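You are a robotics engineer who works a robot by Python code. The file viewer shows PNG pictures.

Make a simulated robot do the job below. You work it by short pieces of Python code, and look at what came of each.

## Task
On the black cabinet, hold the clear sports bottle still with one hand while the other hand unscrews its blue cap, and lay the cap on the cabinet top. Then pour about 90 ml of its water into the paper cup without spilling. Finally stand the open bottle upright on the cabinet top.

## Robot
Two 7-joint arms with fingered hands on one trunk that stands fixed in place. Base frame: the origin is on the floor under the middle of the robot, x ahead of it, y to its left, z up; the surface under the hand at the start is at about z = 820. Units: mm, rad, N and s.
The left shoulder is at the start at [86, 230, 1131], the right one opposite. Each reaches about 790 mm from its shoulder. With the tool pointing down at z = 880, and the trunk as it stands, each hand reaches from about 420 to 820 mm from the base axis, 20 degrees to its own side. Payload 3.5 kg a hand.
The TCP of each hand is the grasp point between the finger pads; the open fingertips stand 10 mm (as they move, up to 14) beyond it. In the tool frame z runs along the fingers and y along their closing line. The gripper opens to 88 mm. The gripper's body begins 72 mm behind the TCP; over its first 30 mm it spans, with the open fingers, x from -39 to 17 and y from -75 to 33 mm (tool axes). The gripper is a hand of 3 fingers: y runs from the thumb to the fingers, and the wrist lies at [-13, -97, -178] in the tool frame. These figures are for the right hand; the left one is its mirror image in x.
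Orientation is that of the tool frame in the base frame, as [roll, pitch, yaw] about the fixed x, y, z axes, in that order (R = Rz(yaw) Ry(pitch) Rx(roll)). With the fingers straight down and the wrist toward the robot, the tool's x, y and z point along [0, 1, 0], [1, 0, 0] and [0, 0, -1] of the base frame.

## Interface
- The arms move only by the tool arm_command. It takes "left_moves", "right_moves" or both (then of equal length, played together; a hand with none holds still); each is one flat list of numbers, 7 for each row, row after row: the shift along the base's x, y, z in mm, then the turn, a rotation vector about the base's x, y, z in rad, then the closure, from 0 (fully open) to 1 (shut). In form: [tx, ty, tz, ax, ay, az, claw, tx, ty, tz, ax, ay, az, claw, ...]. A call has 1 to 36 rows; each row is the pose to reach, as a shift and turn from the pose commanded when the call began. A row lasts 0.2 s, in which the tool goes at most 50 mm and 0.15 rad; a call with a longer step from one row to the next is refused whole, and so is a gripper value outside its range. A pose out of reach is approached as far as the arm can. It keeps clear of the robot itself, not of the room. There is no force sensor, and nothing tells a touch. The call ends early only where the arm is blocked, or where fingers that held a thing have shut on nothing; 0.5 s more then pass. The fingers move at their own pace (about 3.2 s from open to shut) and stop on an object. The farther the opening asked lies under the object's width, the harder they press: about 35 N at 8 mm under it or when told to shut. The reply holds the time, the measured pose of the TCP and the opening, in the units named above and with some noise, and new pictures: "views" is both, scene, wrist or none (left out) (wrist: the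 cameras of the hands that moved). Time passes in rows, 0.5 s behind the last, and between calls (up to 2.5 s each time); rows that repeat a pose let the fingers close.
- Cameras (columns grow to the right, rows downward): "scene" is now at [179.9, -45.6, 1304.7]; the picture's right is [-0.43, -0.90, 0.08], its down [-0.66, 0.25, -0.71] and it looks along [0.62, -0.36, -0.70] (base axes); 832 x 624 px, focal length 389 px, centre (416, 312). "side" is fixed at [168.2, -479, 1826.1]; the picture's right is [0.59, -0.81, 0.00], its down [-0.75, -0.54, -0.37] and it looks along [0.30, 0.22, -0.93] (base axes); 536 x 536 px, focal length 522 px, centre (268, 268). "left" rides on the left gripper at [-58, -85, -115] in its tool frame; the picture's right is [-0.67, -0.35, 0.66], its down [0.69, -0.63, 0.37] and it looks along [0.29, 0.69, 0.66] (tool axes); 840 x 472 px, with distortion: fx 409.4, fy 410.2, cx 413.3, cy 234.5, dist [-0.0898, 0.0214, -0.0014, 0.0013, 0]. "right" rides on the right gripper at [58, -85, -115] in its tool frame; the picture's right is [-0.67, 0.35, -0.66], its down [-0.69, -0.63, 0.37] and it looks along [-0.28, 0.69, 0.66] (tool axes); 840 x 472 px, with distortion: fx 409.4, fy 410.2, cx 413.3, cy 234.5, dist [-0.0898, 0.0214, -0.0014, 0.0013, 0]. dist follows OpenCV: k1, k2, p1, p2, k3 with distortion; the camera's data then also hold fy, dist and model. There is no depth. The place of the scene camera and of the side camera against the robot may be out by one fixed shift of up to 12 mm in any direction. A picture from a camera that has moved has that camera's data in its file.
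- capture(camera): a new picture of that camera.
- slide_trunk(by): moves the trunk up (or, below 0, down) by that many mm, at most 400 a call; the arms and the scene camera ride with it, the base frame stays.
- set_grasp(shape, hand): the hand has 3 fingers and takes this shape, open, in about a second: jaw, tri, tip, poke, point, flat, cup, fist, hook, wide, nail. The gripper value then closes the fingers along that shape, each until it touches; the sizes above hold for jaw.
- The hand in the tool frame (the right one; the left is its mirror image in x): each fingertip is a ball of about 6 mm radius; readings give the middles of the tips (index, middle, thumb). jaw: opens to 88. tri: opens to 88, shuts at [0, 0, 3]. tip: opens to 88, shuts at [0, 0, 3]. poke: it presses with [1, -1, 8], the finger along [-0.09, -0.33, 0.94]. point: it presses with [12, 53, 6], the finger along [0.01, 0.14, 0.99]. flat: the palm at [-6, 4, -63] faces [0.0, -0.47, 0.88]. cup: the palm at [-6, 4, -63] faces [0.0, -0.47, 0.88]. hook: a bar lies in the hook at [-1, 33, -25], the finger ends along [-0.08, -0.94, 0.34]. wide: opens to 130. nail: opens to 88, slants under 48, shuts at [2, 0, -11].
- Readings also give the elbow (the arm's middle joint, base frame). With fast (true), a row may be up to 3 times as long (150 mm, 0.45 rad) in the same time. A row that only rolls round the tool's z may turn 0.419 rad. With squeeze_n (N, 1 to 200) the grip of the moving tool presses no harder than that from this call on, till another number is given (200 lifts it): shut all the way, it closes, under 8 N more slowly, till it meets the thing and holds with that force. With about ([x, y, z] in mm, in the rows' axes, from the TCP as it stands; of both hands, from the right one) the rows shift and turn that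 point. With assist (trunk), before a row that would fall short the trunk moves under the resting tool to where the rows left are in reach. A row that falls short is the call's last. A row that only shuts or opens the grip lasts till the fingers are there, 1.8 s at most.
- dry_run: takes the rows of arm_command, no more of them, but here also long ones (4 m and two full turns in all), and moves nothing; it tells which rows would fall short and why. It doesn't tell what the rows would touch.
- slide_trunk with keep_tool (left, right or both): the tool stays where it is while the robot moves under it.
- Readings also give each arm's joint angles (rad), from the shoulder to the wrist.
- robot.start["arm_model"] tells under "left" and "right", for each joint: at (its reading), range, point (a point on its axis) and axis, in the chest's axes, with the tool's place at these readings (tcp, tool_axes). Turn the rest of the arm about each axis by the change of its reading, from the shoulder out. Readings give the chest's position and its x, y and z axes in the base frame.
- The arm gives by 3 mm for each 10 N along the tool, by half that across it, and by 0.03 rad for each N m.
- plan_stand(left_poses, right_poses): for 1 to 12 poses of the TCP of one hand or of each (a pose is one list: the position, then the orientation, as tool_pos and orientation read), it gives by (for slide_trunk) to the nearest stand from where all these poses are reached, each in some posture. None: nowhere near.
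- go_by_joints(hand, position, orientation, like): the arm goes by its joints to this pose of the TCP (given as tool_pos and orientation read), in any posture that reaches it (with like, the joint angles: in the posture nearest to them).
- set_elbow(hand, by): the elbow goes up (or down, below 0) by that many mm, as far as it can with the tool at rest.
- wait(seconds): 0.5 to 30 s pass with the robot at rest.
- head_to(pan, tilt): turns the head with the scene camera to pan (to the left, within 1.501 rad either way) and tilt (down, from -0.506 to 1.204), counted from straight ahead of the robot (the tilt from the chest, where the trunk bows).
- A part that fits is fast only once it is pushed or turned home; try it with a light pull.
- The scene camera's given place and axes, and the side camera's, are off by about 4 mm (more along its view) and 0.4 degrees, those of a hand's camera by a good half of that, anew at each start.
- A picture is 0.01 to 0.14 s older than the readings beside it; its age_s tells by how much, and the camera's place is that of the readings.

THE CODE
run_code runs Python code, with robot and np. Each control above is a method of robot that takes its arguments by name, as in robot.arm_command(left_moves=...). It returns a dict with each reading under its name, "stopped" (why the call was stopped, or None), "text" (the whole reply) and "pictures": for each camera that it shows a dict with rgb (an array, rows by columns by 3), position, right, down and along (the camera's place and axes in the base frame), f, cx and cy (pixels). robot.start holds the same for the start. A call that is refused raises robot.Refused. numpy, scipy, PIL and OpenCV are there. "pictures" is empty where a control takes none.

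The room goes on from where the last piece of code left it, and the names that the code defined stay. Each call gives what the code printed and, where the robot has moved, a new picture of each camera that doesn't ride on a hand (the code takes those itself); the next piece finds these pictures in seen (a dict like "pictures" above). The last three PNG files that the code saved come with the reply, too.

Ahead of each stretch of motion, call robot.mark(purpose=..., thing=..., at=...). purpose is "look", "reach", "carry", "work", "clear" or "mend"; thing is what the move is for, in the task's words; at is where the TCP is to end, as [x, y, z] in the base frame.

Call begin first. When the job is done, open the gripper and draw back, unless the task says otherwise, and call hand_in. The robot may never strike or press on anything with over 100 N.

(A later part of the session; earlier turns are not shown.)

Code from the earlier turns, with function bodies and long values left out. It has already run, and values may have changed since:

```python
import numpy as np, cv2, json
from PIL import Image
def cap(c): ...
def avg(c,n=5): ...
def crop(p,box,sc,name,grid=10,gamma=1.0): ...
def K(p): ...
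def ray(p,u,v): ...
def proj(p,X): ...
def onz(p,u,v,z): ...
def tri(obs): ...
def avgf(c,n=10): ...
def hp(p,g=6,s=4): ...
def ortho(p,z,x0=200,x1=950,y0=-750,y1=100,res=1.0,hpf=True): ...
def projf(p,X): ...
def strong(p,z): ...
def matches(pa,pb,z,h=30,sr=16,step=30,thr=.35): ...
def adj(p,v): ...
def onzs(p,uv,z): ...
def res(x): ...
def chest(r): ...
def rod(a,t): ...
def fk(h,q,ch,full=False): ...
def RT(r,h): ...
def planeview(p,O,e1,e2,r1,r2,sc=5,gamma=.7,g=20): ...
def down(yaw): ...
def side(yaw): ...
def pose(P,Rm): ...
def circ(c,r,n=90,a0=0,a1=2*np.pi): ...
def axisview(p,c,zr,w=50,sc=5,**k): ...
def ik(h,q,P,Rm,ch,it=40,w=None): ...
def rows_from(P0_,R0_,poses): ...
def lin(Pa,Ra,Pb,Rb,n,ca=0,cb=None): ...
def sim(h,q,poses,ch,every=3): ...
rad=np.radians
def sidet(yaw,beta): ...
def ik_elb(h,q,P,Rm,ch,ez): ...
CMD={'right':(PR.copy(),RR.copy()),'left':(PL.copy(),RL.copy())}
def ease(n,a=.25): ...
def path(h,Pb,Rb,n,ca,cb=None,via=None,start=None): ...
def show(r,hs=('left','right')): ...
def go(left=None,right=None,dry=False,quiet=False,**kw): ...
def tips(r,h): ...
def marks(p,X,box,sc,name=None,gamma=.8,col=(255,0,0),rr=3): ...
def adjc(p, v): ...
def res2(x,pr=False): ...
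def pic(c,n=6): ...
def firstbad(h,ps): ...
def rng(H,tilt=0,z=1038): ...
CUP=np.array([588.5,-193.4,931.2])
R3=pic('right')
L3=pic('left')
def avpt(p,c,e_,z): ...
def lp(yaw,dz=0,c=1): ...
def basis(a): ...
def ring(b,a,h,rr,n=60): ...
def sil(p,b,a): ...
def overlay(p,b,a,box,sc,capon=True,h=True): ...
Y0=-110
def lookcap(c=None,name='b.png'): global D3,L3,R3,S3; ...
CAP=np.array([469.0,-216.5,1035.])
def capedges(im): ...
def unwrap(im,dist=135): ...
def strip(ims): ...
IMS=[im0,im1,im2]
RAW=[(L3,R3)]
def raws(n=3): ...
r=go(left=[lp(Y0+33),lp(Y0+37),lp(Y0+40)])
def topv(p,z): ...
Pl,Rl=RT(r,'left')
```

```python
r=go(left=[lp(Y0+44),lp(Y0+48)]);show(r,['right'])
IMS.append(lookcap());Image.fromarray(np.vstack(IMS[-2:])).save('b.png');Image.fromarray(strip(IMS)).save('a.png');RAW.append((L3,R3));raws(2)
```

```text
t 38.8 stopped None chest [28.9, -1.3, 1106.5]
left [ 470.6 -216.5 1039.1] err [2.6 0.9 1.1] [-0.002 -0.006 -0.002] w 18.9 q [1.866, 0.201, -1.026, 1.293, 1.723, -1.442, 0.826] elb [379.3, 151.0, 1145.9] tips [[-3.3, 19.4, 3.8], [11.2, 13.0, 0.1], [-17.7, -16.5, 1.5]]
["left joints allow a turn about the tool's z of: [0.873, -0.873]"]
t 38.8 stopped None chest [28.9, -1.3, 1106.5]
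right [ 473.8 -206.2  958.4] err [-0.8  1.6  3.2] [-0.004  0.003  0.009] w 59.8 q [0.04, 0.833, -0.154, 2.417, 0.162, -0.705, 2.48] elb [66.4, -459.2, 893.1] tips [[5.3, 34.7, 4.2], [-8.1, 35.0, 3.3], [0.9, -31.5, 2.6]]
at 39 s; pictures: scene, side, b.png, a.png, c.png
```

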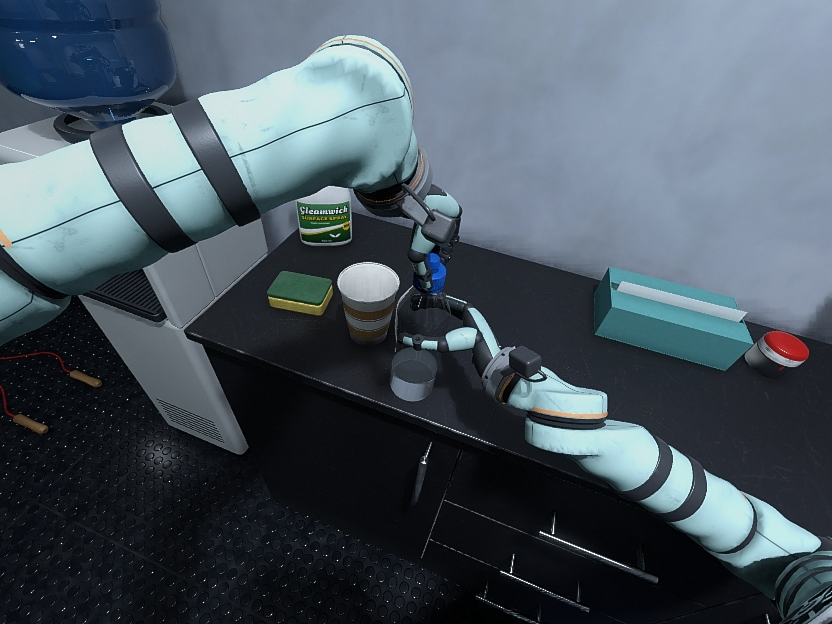

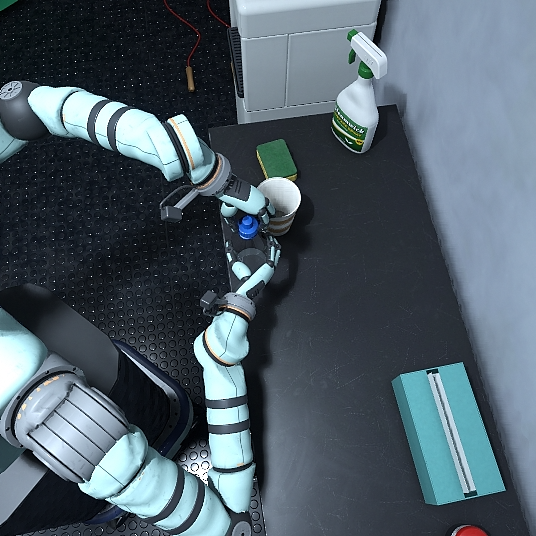

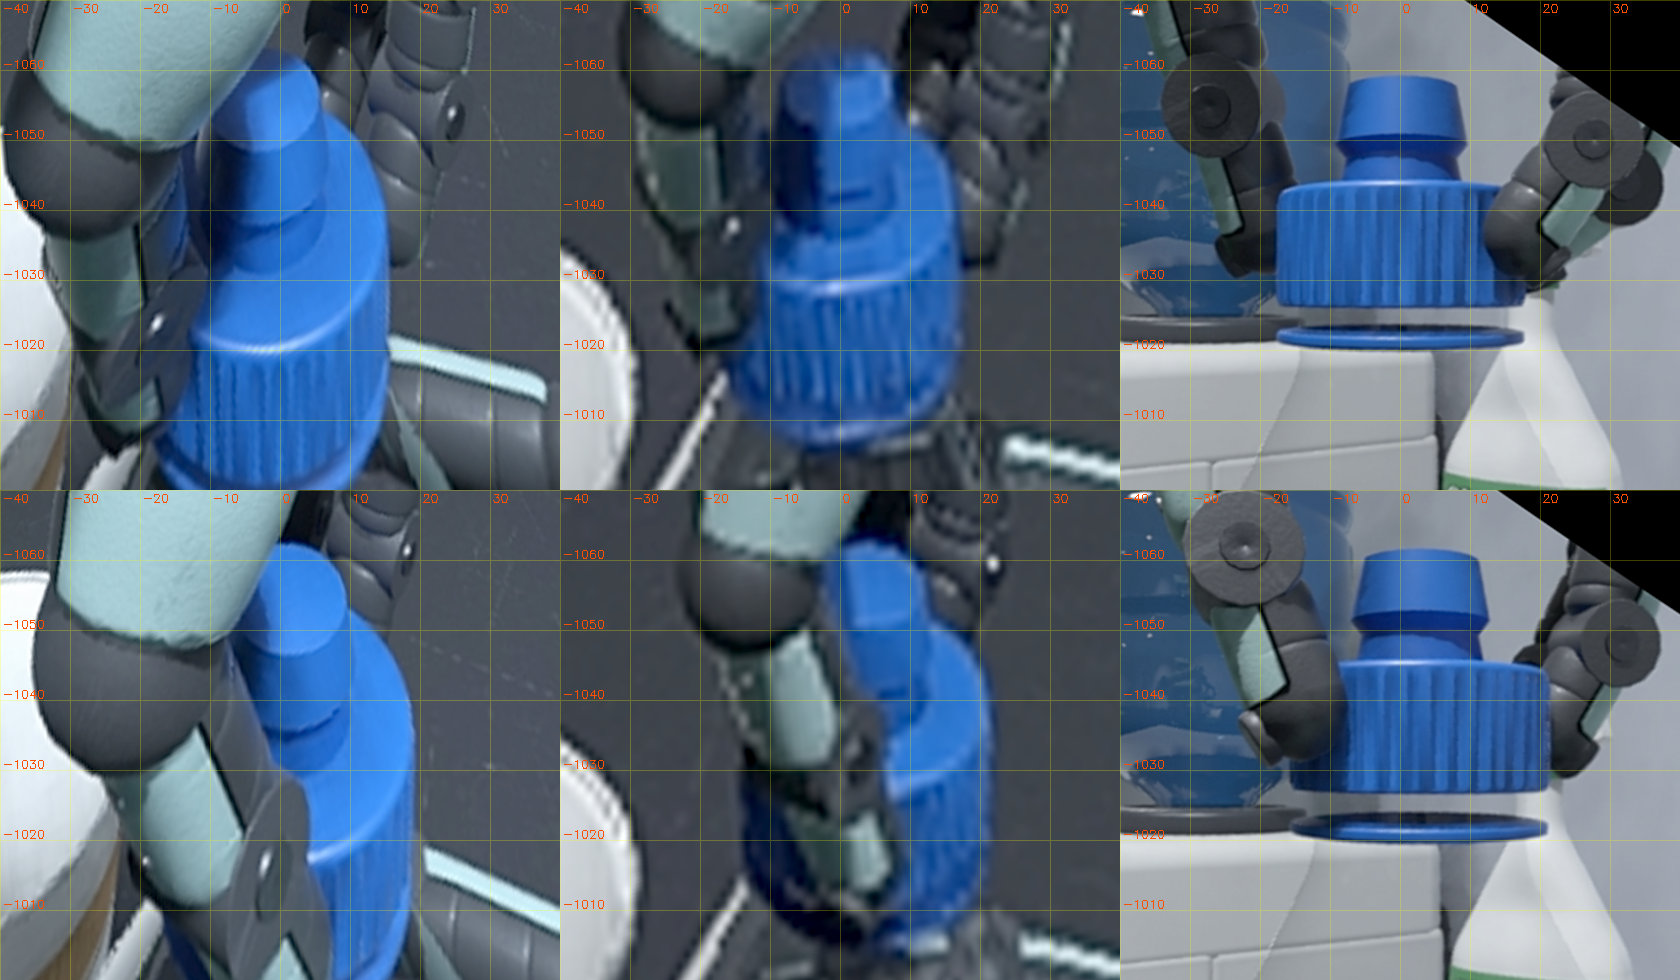

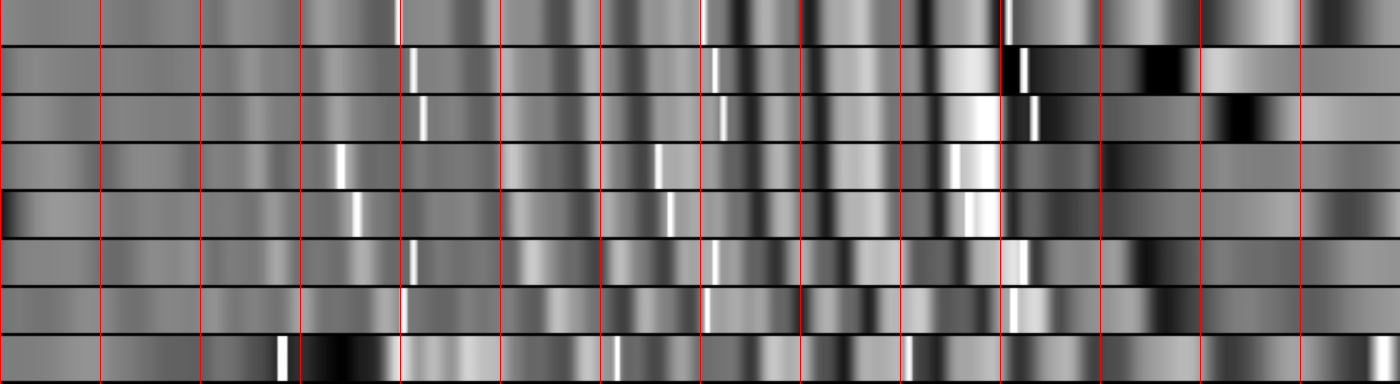

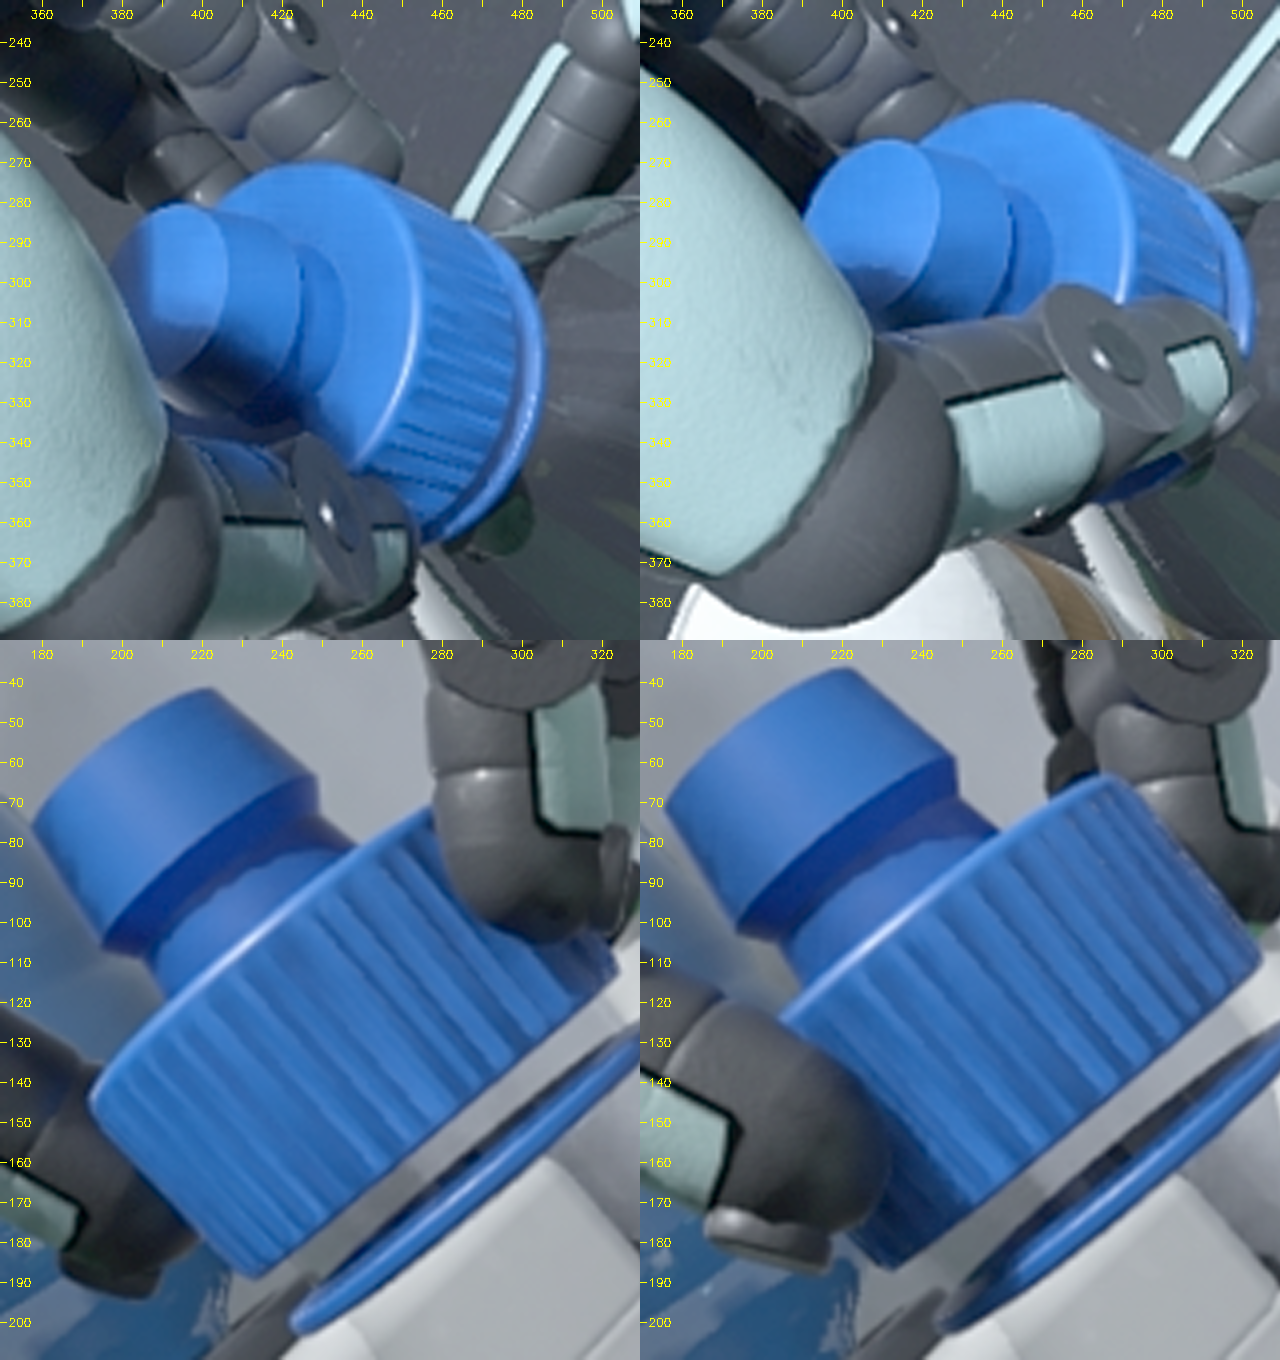

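```python
ct=np.array([.5,0,3.3])
r=go(left=[lp(-59,.4),lp(-53,.5),lp(-46,.6)],squeeze_n=12)
if r['stopped'] is None and r['left_fingertips'][2][0]>-10:
    r=go(left=[lp(y,.6+(y+46)/100) for y in(-39,-31,-23,-15,-10,-8)])
show(r,['right'])
IMS.append(lookcap());Image.fromarray(np.vstack(IMS[-2:])).save('b.png');RAW.append((L3,R3));raws(2)
```

```text
t 39.9 stopped None chest [29.4, -1.2, 1106.4]
left [ 468.9 -217.7 1039.6] err [-0.  -0.7  1. ] [-0.008 -0.005  0.006] w 23.2 q [1.941, 0.204, -1.117, 1.342, 1.649, -1.499, 1.232] elb [374.5, 146.2, 1170.1] tips [[-5.5, 18.6, 4.6], [9.1, 18.5, 2.9], [-3.6, -20.8, 2.2]]
["left joints allow a turn about the tool's z of: [1.222, -0.698]"]
t 41.4 stopped None chest [29.4, -1.5, 1106.4]
left [ 469.5 -216.3 1040.2] err [0.3 0.9 1.2] [-0.005 -0.005  0.004] w 25.1 q [2.152, 0.093, -1.304, 1.213, 1.796, -1.792, 2.03] elb [345.2, 97.2, 1210.4] tips [[-4.4, 17.8, 3.4], [9.1, 18.5, 2.9], [1.3, -21.7, 3.6]]
["left joints allow a turn about the tool's z of: [1.92, 0.0]"]
t 41.4 stopped None chest [29.4, -1.5, 1106.4]
right [ 474.7 -204.8  957.6] err [0.1 3.  2.4] [-0.005  0.006  0.   ] w 59.5 q [0.051, 0.822, -0.161, 2.417, 0.161, -0.723, 2.48] elb [71.0, -458.7, 889.2] tips [[6.0, 32.4, 3.5], [-8.1, 35.0, 3.3], [0.9, -31.5, 2.6]]
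at 41 s; pictures: scene, side, b.png, c.png
```

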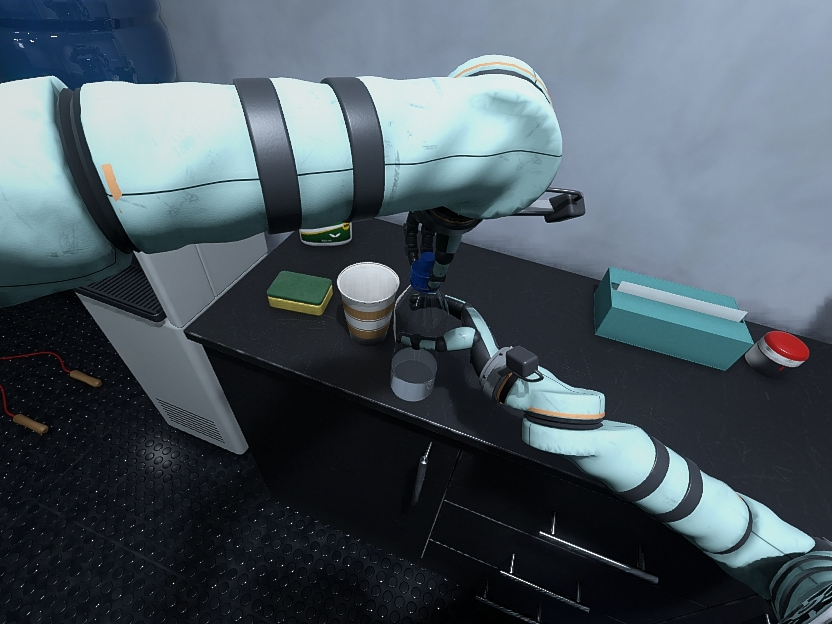

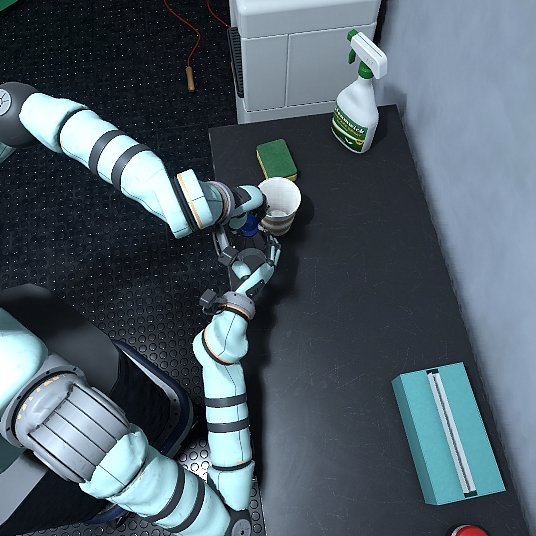

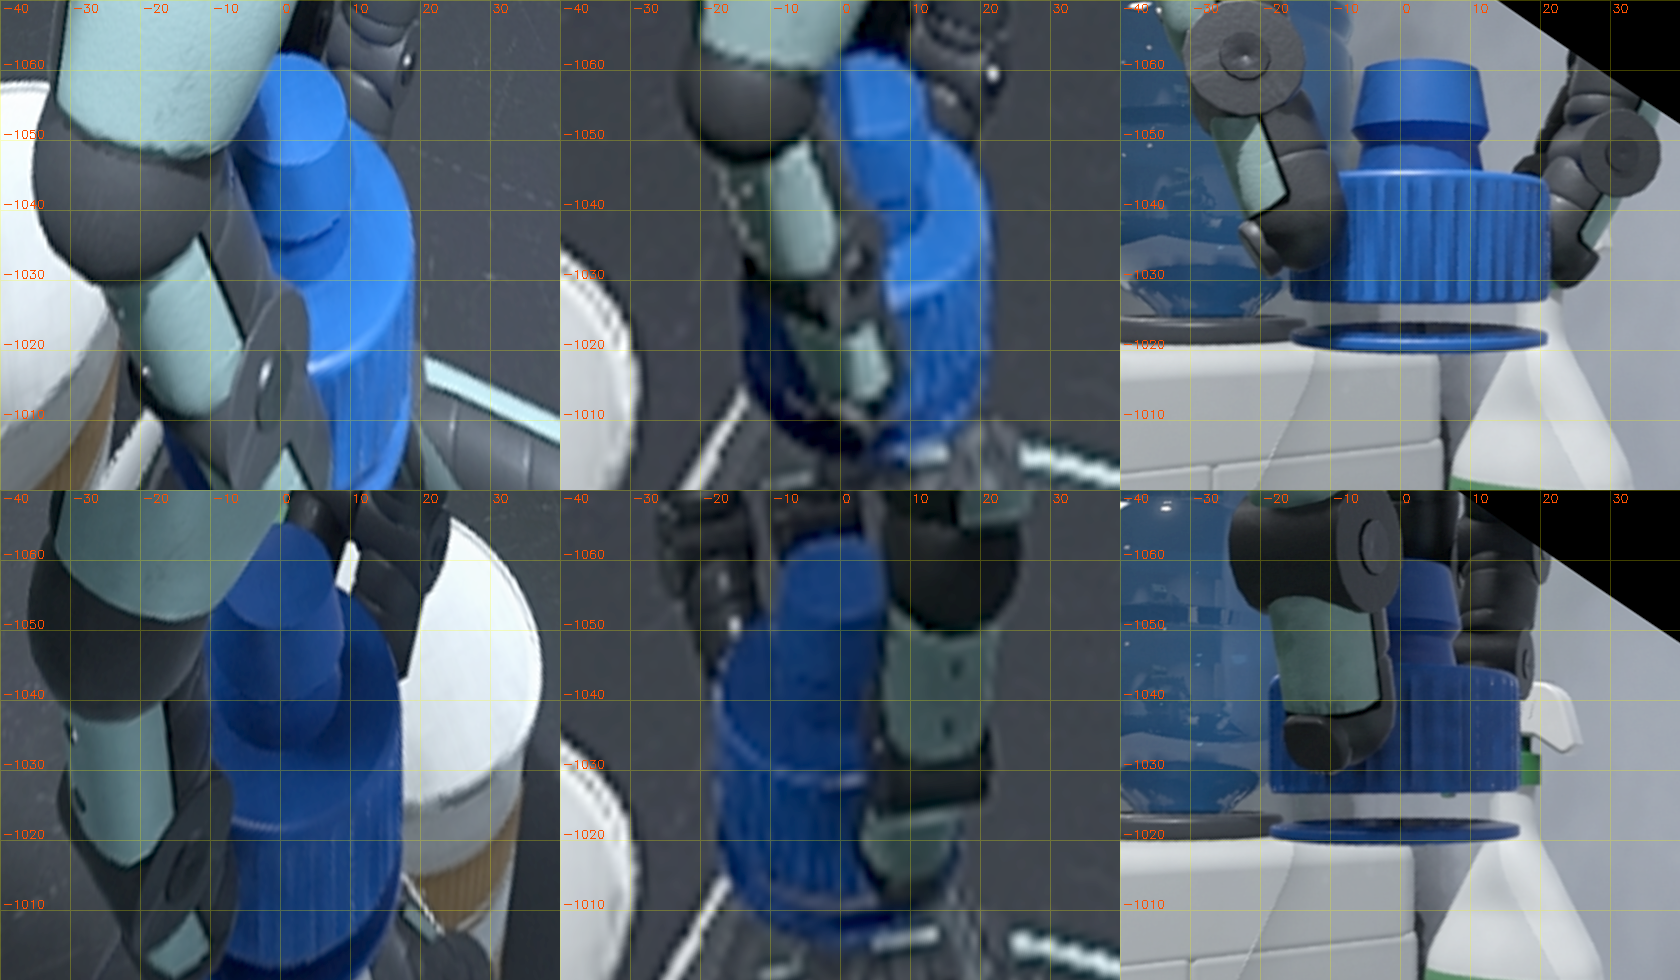

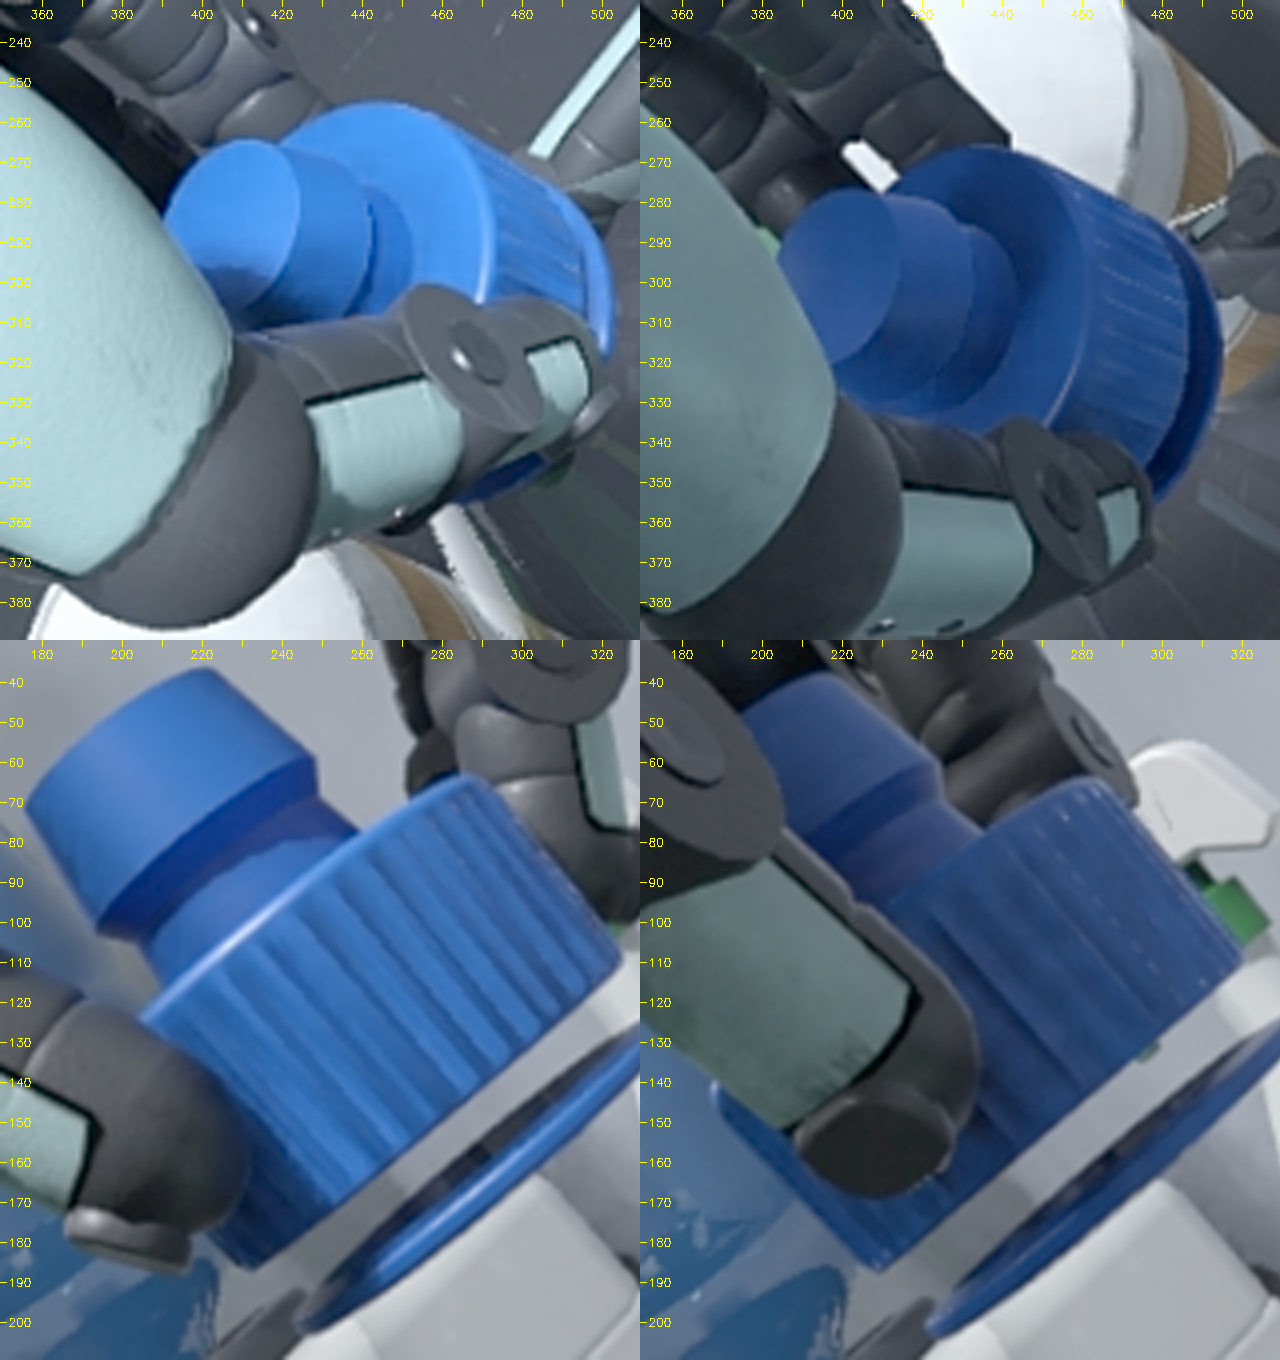

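```python
def gap(im):
    f=im[:,1120:].astype(float);bl=(f[...,2]-f[...,0])[:,int(44*7):int(49*7)].mean(1)
    m=bl>45;e=np.where(np.diff(m.astype(int))!=0)[0];return (1070-e/7).round(1)
print([gap(i) for i in (IMS[0],IMS[-2],IMS[-1])])
ct=np.array([0,0,3.3]);OFF=np.array([0,-.2,-.3]);Y1=-8
DZ=1.0
def stroke(dz0,rise=2.0):
    Pc=CMD['left'][0]
    ps=[(Pc,CMD['left'][1],.45)]+[(Pc,down(rad(Y1+(Y0-Y1)*t)),.45) for t in ease(9)]
    ps+=[lp(Y0,dz0,.5),lp(Y0,dz0,.8)]+[lp(Y0+(Y1-Y0)*t,dz0+rise*t,1) for t in ease(15,.18)]
    r=go(left=ps,squeeze_n=12);show(r,['right'])
    IMS.append(lookcap());Image.fromarray(np.vstack(IMS[-2:])).save('b.png');print(gap(IMS[-1]));return r
r=stroke(0.5)
```

```text
[array([1057.7, 1050.1, 1050. , 1040.1, 1040. , 1030.1, 1030. , 1024. , 1020.9, 1020.1, 1020. , 1018.1]), array([1061.7, 1060.1, 1060. , 1050.1, 1050. , 1040.1, 1040. , 1030.1, 1030. , 1026.7, 1022.6, 1020.1, 1020. , 1019.6]), array([1058.1, 1050.1, 1050. , 1049.3, 1047.3, 1040.1, 1040. , 1030.1, 1030. , 1026.9, 1022. , 1020.1, 1020. , 1019.7])]
t 49.7 stopped None chest [29.3, -1.5, 1106.4]
left [ 470.3 -218.4 1041.5] err [ 1.3 -1.7  1. ] [-0.003 -0.004 -0.001] w 27.9 q [2.154, 0.094, -1.306, 1.213, 1.799, -1.789, 2.023] elb [344.3, 96.4, 1212.5] tips [[-4.8, 20.1, 2.8], [10.1, 19.4, 2.9], [0.2, -20.9, 2.9]]
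["left joints allow a turn about the tool's z of: [1.92, 0.0]"]
t 49.7 stopped None chest [29.3, -1.5, 1106.4]
right [ 474.4 -207.3  957.8] err [-0.2  0.5  2.6] [-0.002  0.009  0.004] w 58.4 q [0.049, 0.826, -0.159, 2.416, 0.164, -0.719, 2.482] elb [68.7, -458.4, 890.5] tips [[5.9, 34.1, 4.0], [-8.1, 35.0, 3.3], [1.5, -31.1, 3.3]]
[1060.7 1060.1 1060.  1050.1 1050.  1040.1 1040.  1030.1 1030.  1028.  1021.7 1020.1 1020.  1019.4]
at 50 s; pictures: scene, side, b.png
```

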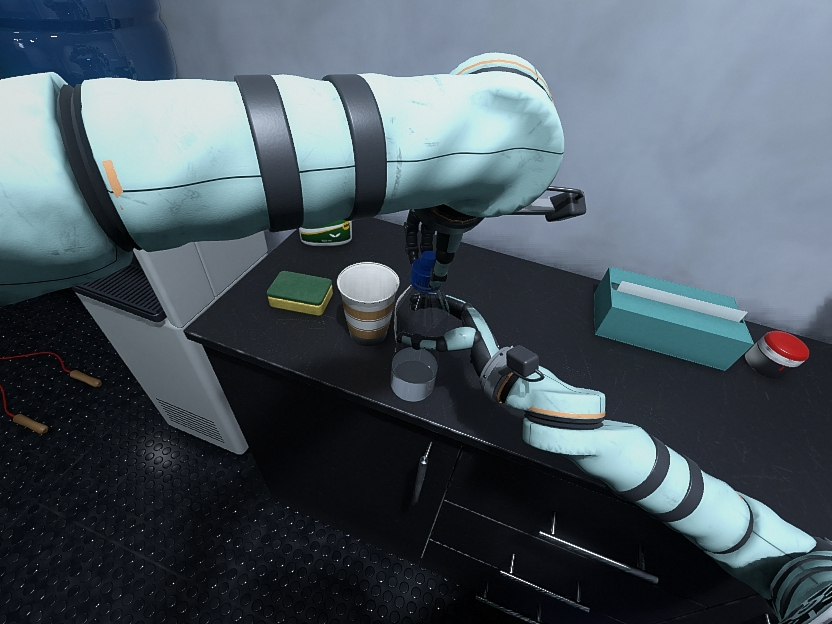

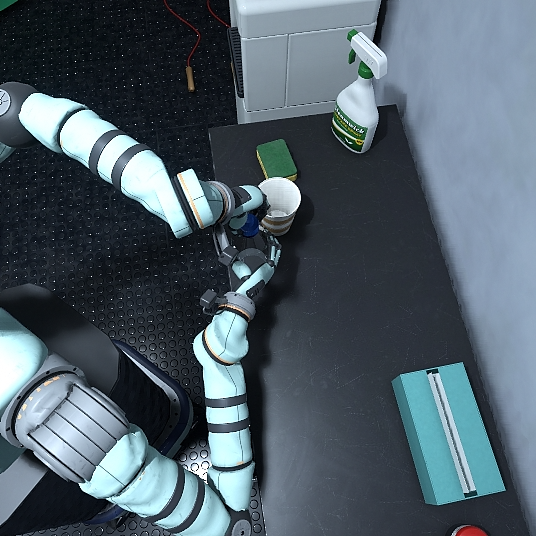

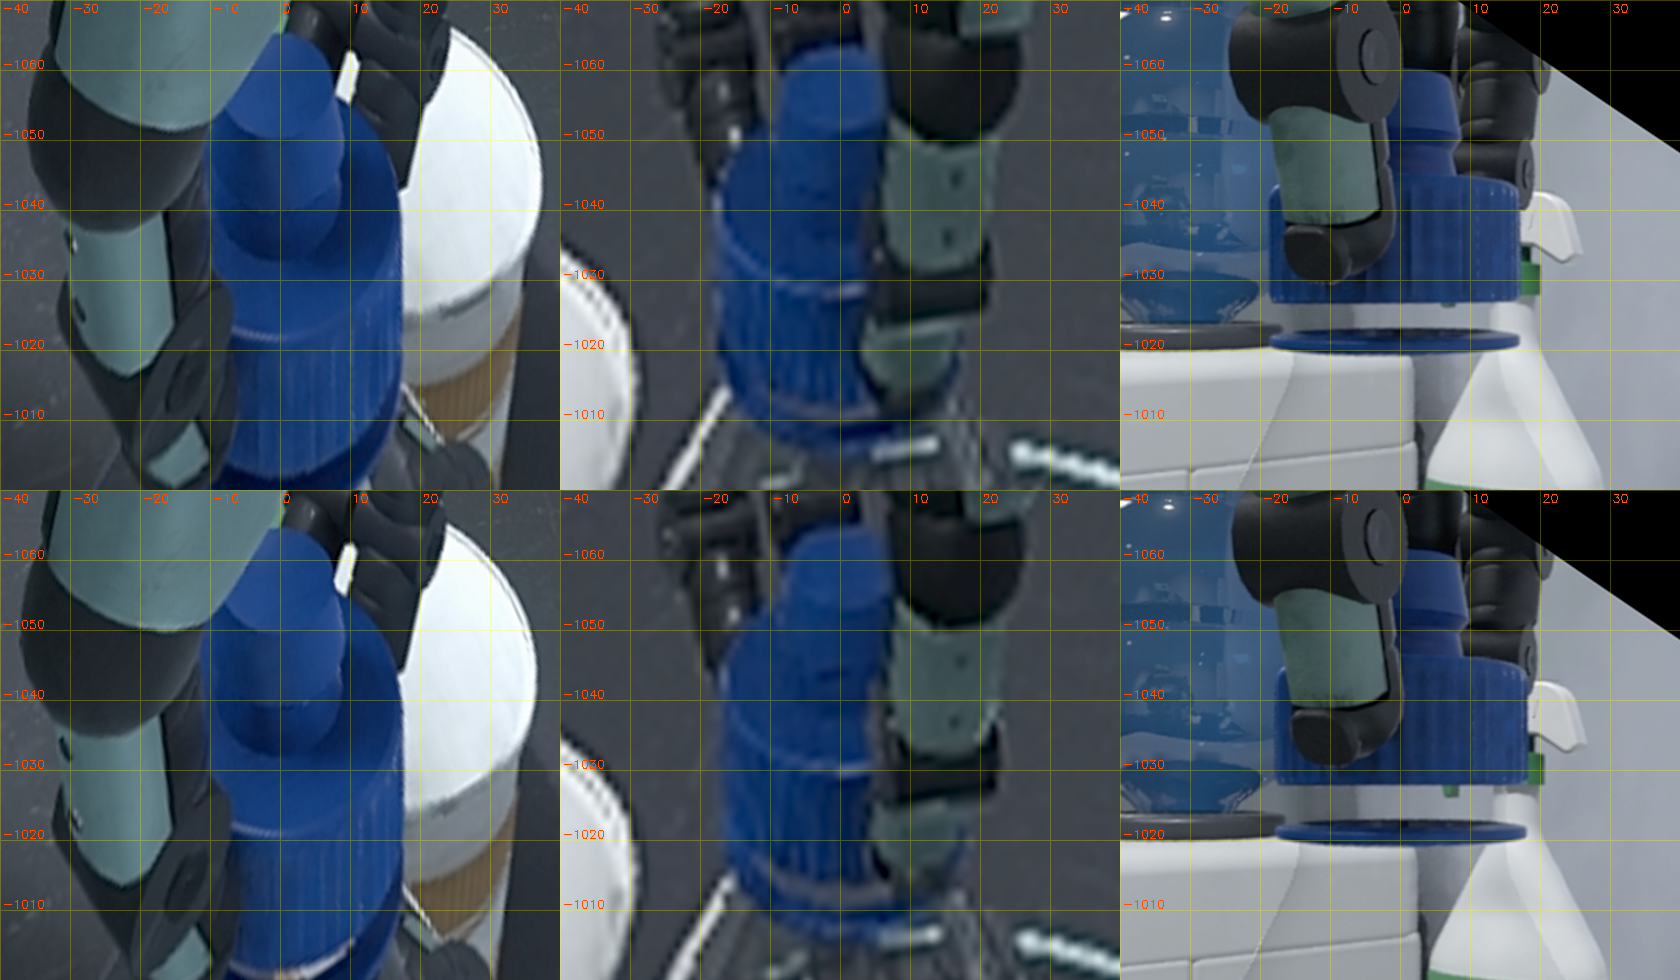

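```python
r=stroke(1.5,3.5)
```

```text
t 57.6 stopped None chest [29.7, -1.8, 1106.7]
left [ 470.6 -216.  1045. ] err [1.6 0.7 2. ] [ 0.002 -0.003  0.003] w 25.3 q [2.187, 0.099, -1.335, 1.203, 1.831, -1.765, 2.011] elb [343.1, 96.0, 1219.6] tips [[-4.8, 20.5, 3.4], [10.1, 19.4, 2.9], [-0.2, -20.9, 1.5]]
["left joints allow a turn about the tool's z of: [1.92, 0.0]"]
t 57.6 stopped None chest [29.7, -1.8, 1106.7]
right [ 474.3 -207.4  957.8] err [-0.3  0.4  2.6] [-0.002  0.009  0.004] w 58.6 q [0.049, 0.826, -0.159, 2.417, 0.166, -0.724, 2.482] elb [68.8, -457.5, 891.5] tips [[5.9, 34.1, 4.0], [-8.1, 35.0, 3.3], [0.6, -31.3, 3.5]]
[1064.  1060.1 1060.  1050.1 1050.  1040.1 1040.  1032.6 1021.9 1020.1 1020.  1019.4]
at 58 s; pictures: scene, side, b.png
```

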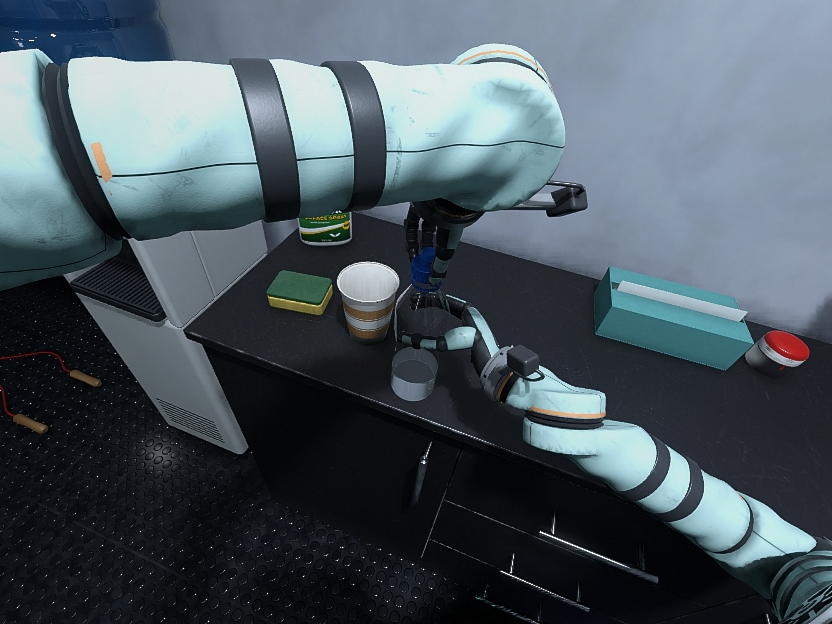

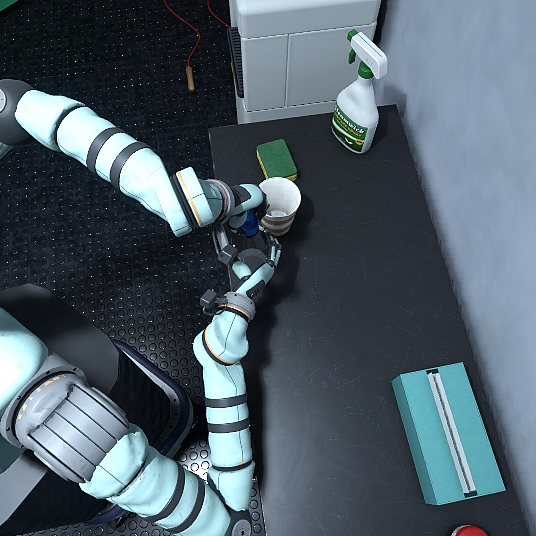

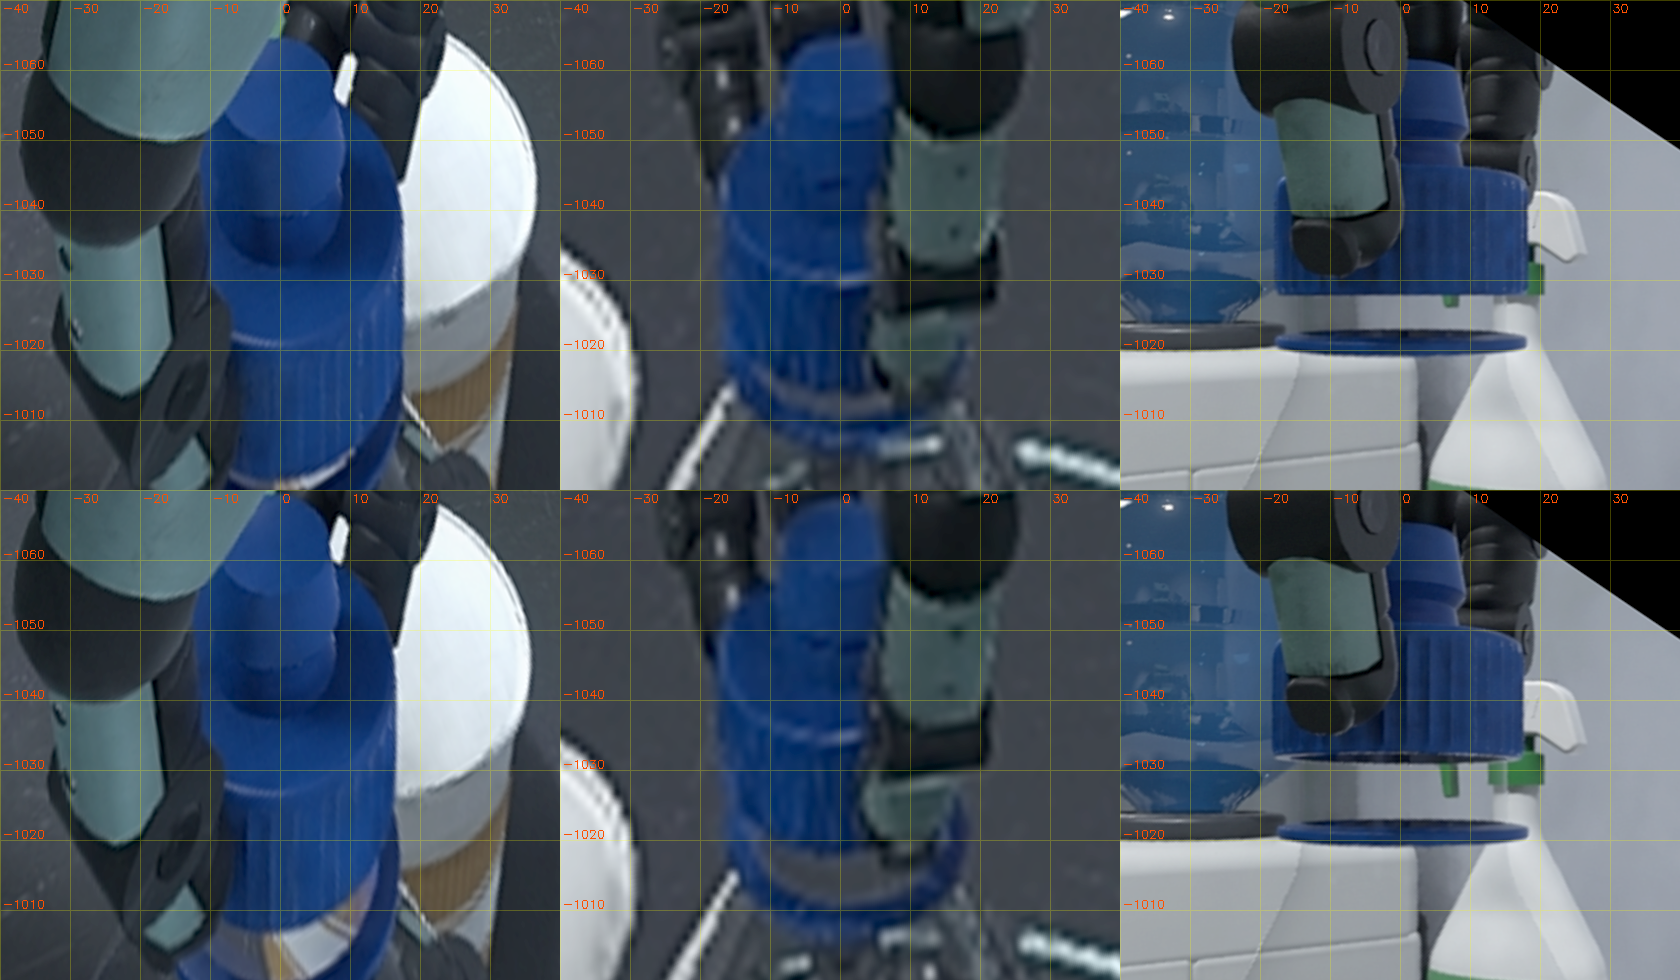

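```python
Pl,Rl=CMD['left']
LAY=np.array([610,-84,830.5]);Rlay=down(rad(-30))
up=[(Pl+[0,0,d],Rl,1) for d in(3,9,18)]
psLay=path('left',LAY,Rlay,20,1,via=[Pl+[0,0,65],(540,-110,1090),(610,-80,990),LAY+[0,0,60],LAY+[0,0,20]],start=(Pl+[0,0,22],Rl))
for P,Rm,c in psLay: print(P.round(0),round(np.linalg.norm(P[:2]-CUP[:2])),(P+Rm@[-58,-85,-115]).round(0))
go(left=up+psLay,dry=True)
sim('left',r['left_joint angles'],up+psLay,chest(r),5)
```

```text
[ 469. -217. 1067.] 122 [ 377. -262. 1182.]
[ 470. -215. 1072.] 120 [ 377. -260. 1187.]
[ 473. -210. 1078.] 116 [ 380. -254. 1193.]
[ 481. -200. 1082.] 107 [ 387. -242. 1197.]
[ 495. -184. 1081.] 94 [ 400. -223. 1196.]
[ 512. -164. 1073.] 82 [ 416. -201. 1188.]
[ 530. -145. 1058.] 76 [ 433. -180. 1173.]
[ 548. -129. 1037.] 77 [ 450. -161. 1152.]
[ 564. -114. 1013.] 83 [ 466. -144. 1128.]
[ 578. -103.  987.] 91 [ 479. -130. 1102.]
[590. -95. 959.] 98 [ 490. -120. 1074.]
[598. -90. 932.] 104 [ 498. -112. 1047.]
[604. -86. 906.] 108 [ 503. -106. 1021.]
[607. -85. 883.] 110 [ 506. -102.  998.]
[609. -84. 864.] 111 [507. -99. 979.]
[610. -84. 849.] 111 [508. -96. 964.]
[610. -84. 840.] 112 [508. -94. 955.]
[610. -84. 835.] 111 [507. -93. 950.]
[610. -84. 832.] 111 [507. -92. 947.]
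[610. -84. 830.] 111 [507. -92. 946.]
every row is in reach
left fingertips at the last pose, as now bent (base frame): [[626.0, -99.0, 827.0], [633.0, -85.0, 828.0], [593.0, -74.0, 829.0]]
4 [ 470. -215. 1072.] [ 2.22  0.11 -1.3   1.15  1.87 -1.79  1.95] 0.0 elb [ 338.   96. 1230.] wr [ 376. -188. 1250.]
9 [ 530. -145. 1058.] [ 2.05  0.32 -1.26  1.31  1.74 -1.68  1.71] 0.0 elb [ 373.  169. 1206.] wr [ 440. -109. 1235.]
14 [598. -90. 932.] [ 1.73  0.4  -1.29  1.28  1.43 -1.35  1.36] 0.0 elb [ 392.  219. 1116.] wr [ 513.  -42. 1110.]
19 [610. -84. 840.] [ 1.57  0.34 -1.34  1.16  1.28 -1.11  1.12] 0.0 elb [ 386.  218. 1061.] wr [ 531.  -27. 1018.]
22 [610. -84. 830.] [ 1.56  0.34 -1.34  1.15  1.27 -1.07  1.07] 0.0 elb [ 385.  218. 1055.] wr [ 532.  -25. 1008.]
at 58 s; pictures: scene, side
```

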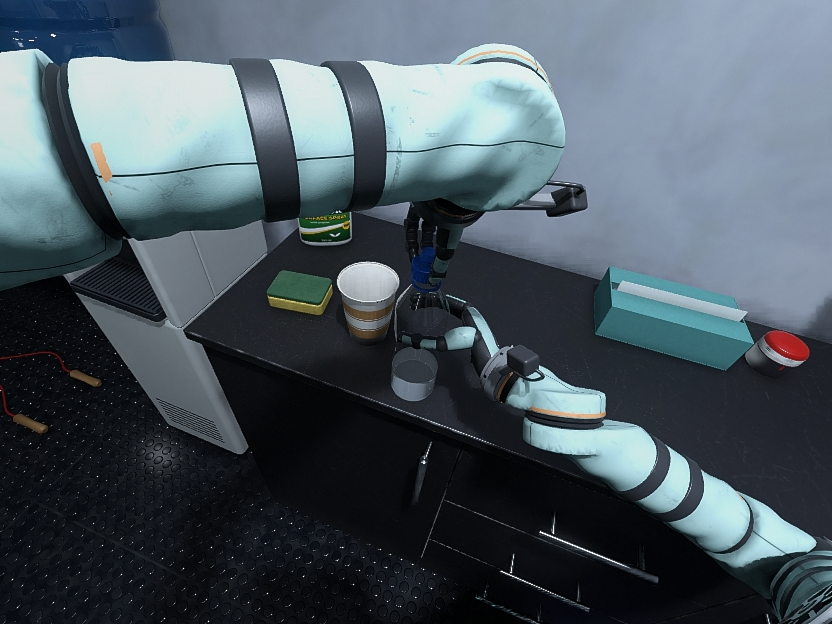

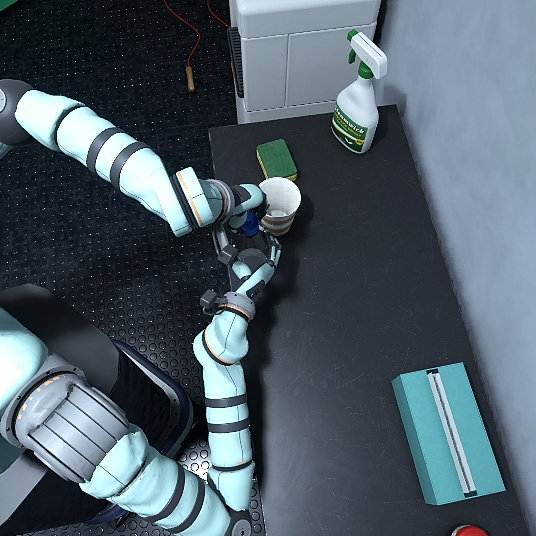

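```python
robot.mark(purpose='carry',thing='blue cap',at=[float(v) for v in LAY])
r=go(left=up+psLay[1:],squeeze_n=12);show(r,['right'])
R3=pic('right',10);D3=pic('side',6);S3=pic('scene',10);L3=pic('left',4)
Image.fromarray(np.hstack([axisview(p,LAY,(795,875),40,7,gamma=.6,g=10) for p in (L3,S3,R3)])).save('a.png')
Image.fromarray(np.vstack([L3['rgb'],R3['rgb']])).save('b.png')
Image.fromarray(np.hstack([axisview(hp(p,5),CAP,(930,1070),40,7,gamma=1,g=10) for p in (R3,S3)])).save('c.png')
```

```text
t 62.8 stopped None chest [29.3, -1.9, 1107.2]
left [611.  -84.6 832.2] err [ 1.  -0.6  1.7] [-0.001 -0.     0.005] w 26.7 q [1.52, 0.332, -1.274, 1.161, 1.236, -1.121, 1.072] elb [382.3, 219.5, 1047.4] tips [[-5.8, 19.1, 2.8], [8.7, 19.7, 3.1], [-0.2, -20.9, 1.5]]
["left joints allow a turn about the tool's z of: [1.047, -1.222]"]
t 62.8 stopped None chest [29.3, -1.9, 1107.2]
right [ 474.4 -207.5  957.2] err [-0.2  0.3  2. ] [-0.002  0.009  0.004] w 58.6 q [0.044, 0.824, -0.157, 2.414, 0.162, -0.714, 2.48] elb [67.7, -456.7, 890.9] tips [[5.9, 34.1, 4.0], [-8.1, 35.0, 3.3], [0.5, -30.7, 2.4]]
at 63 s; pictures: scene, side, a.png, b.png, c.png
```

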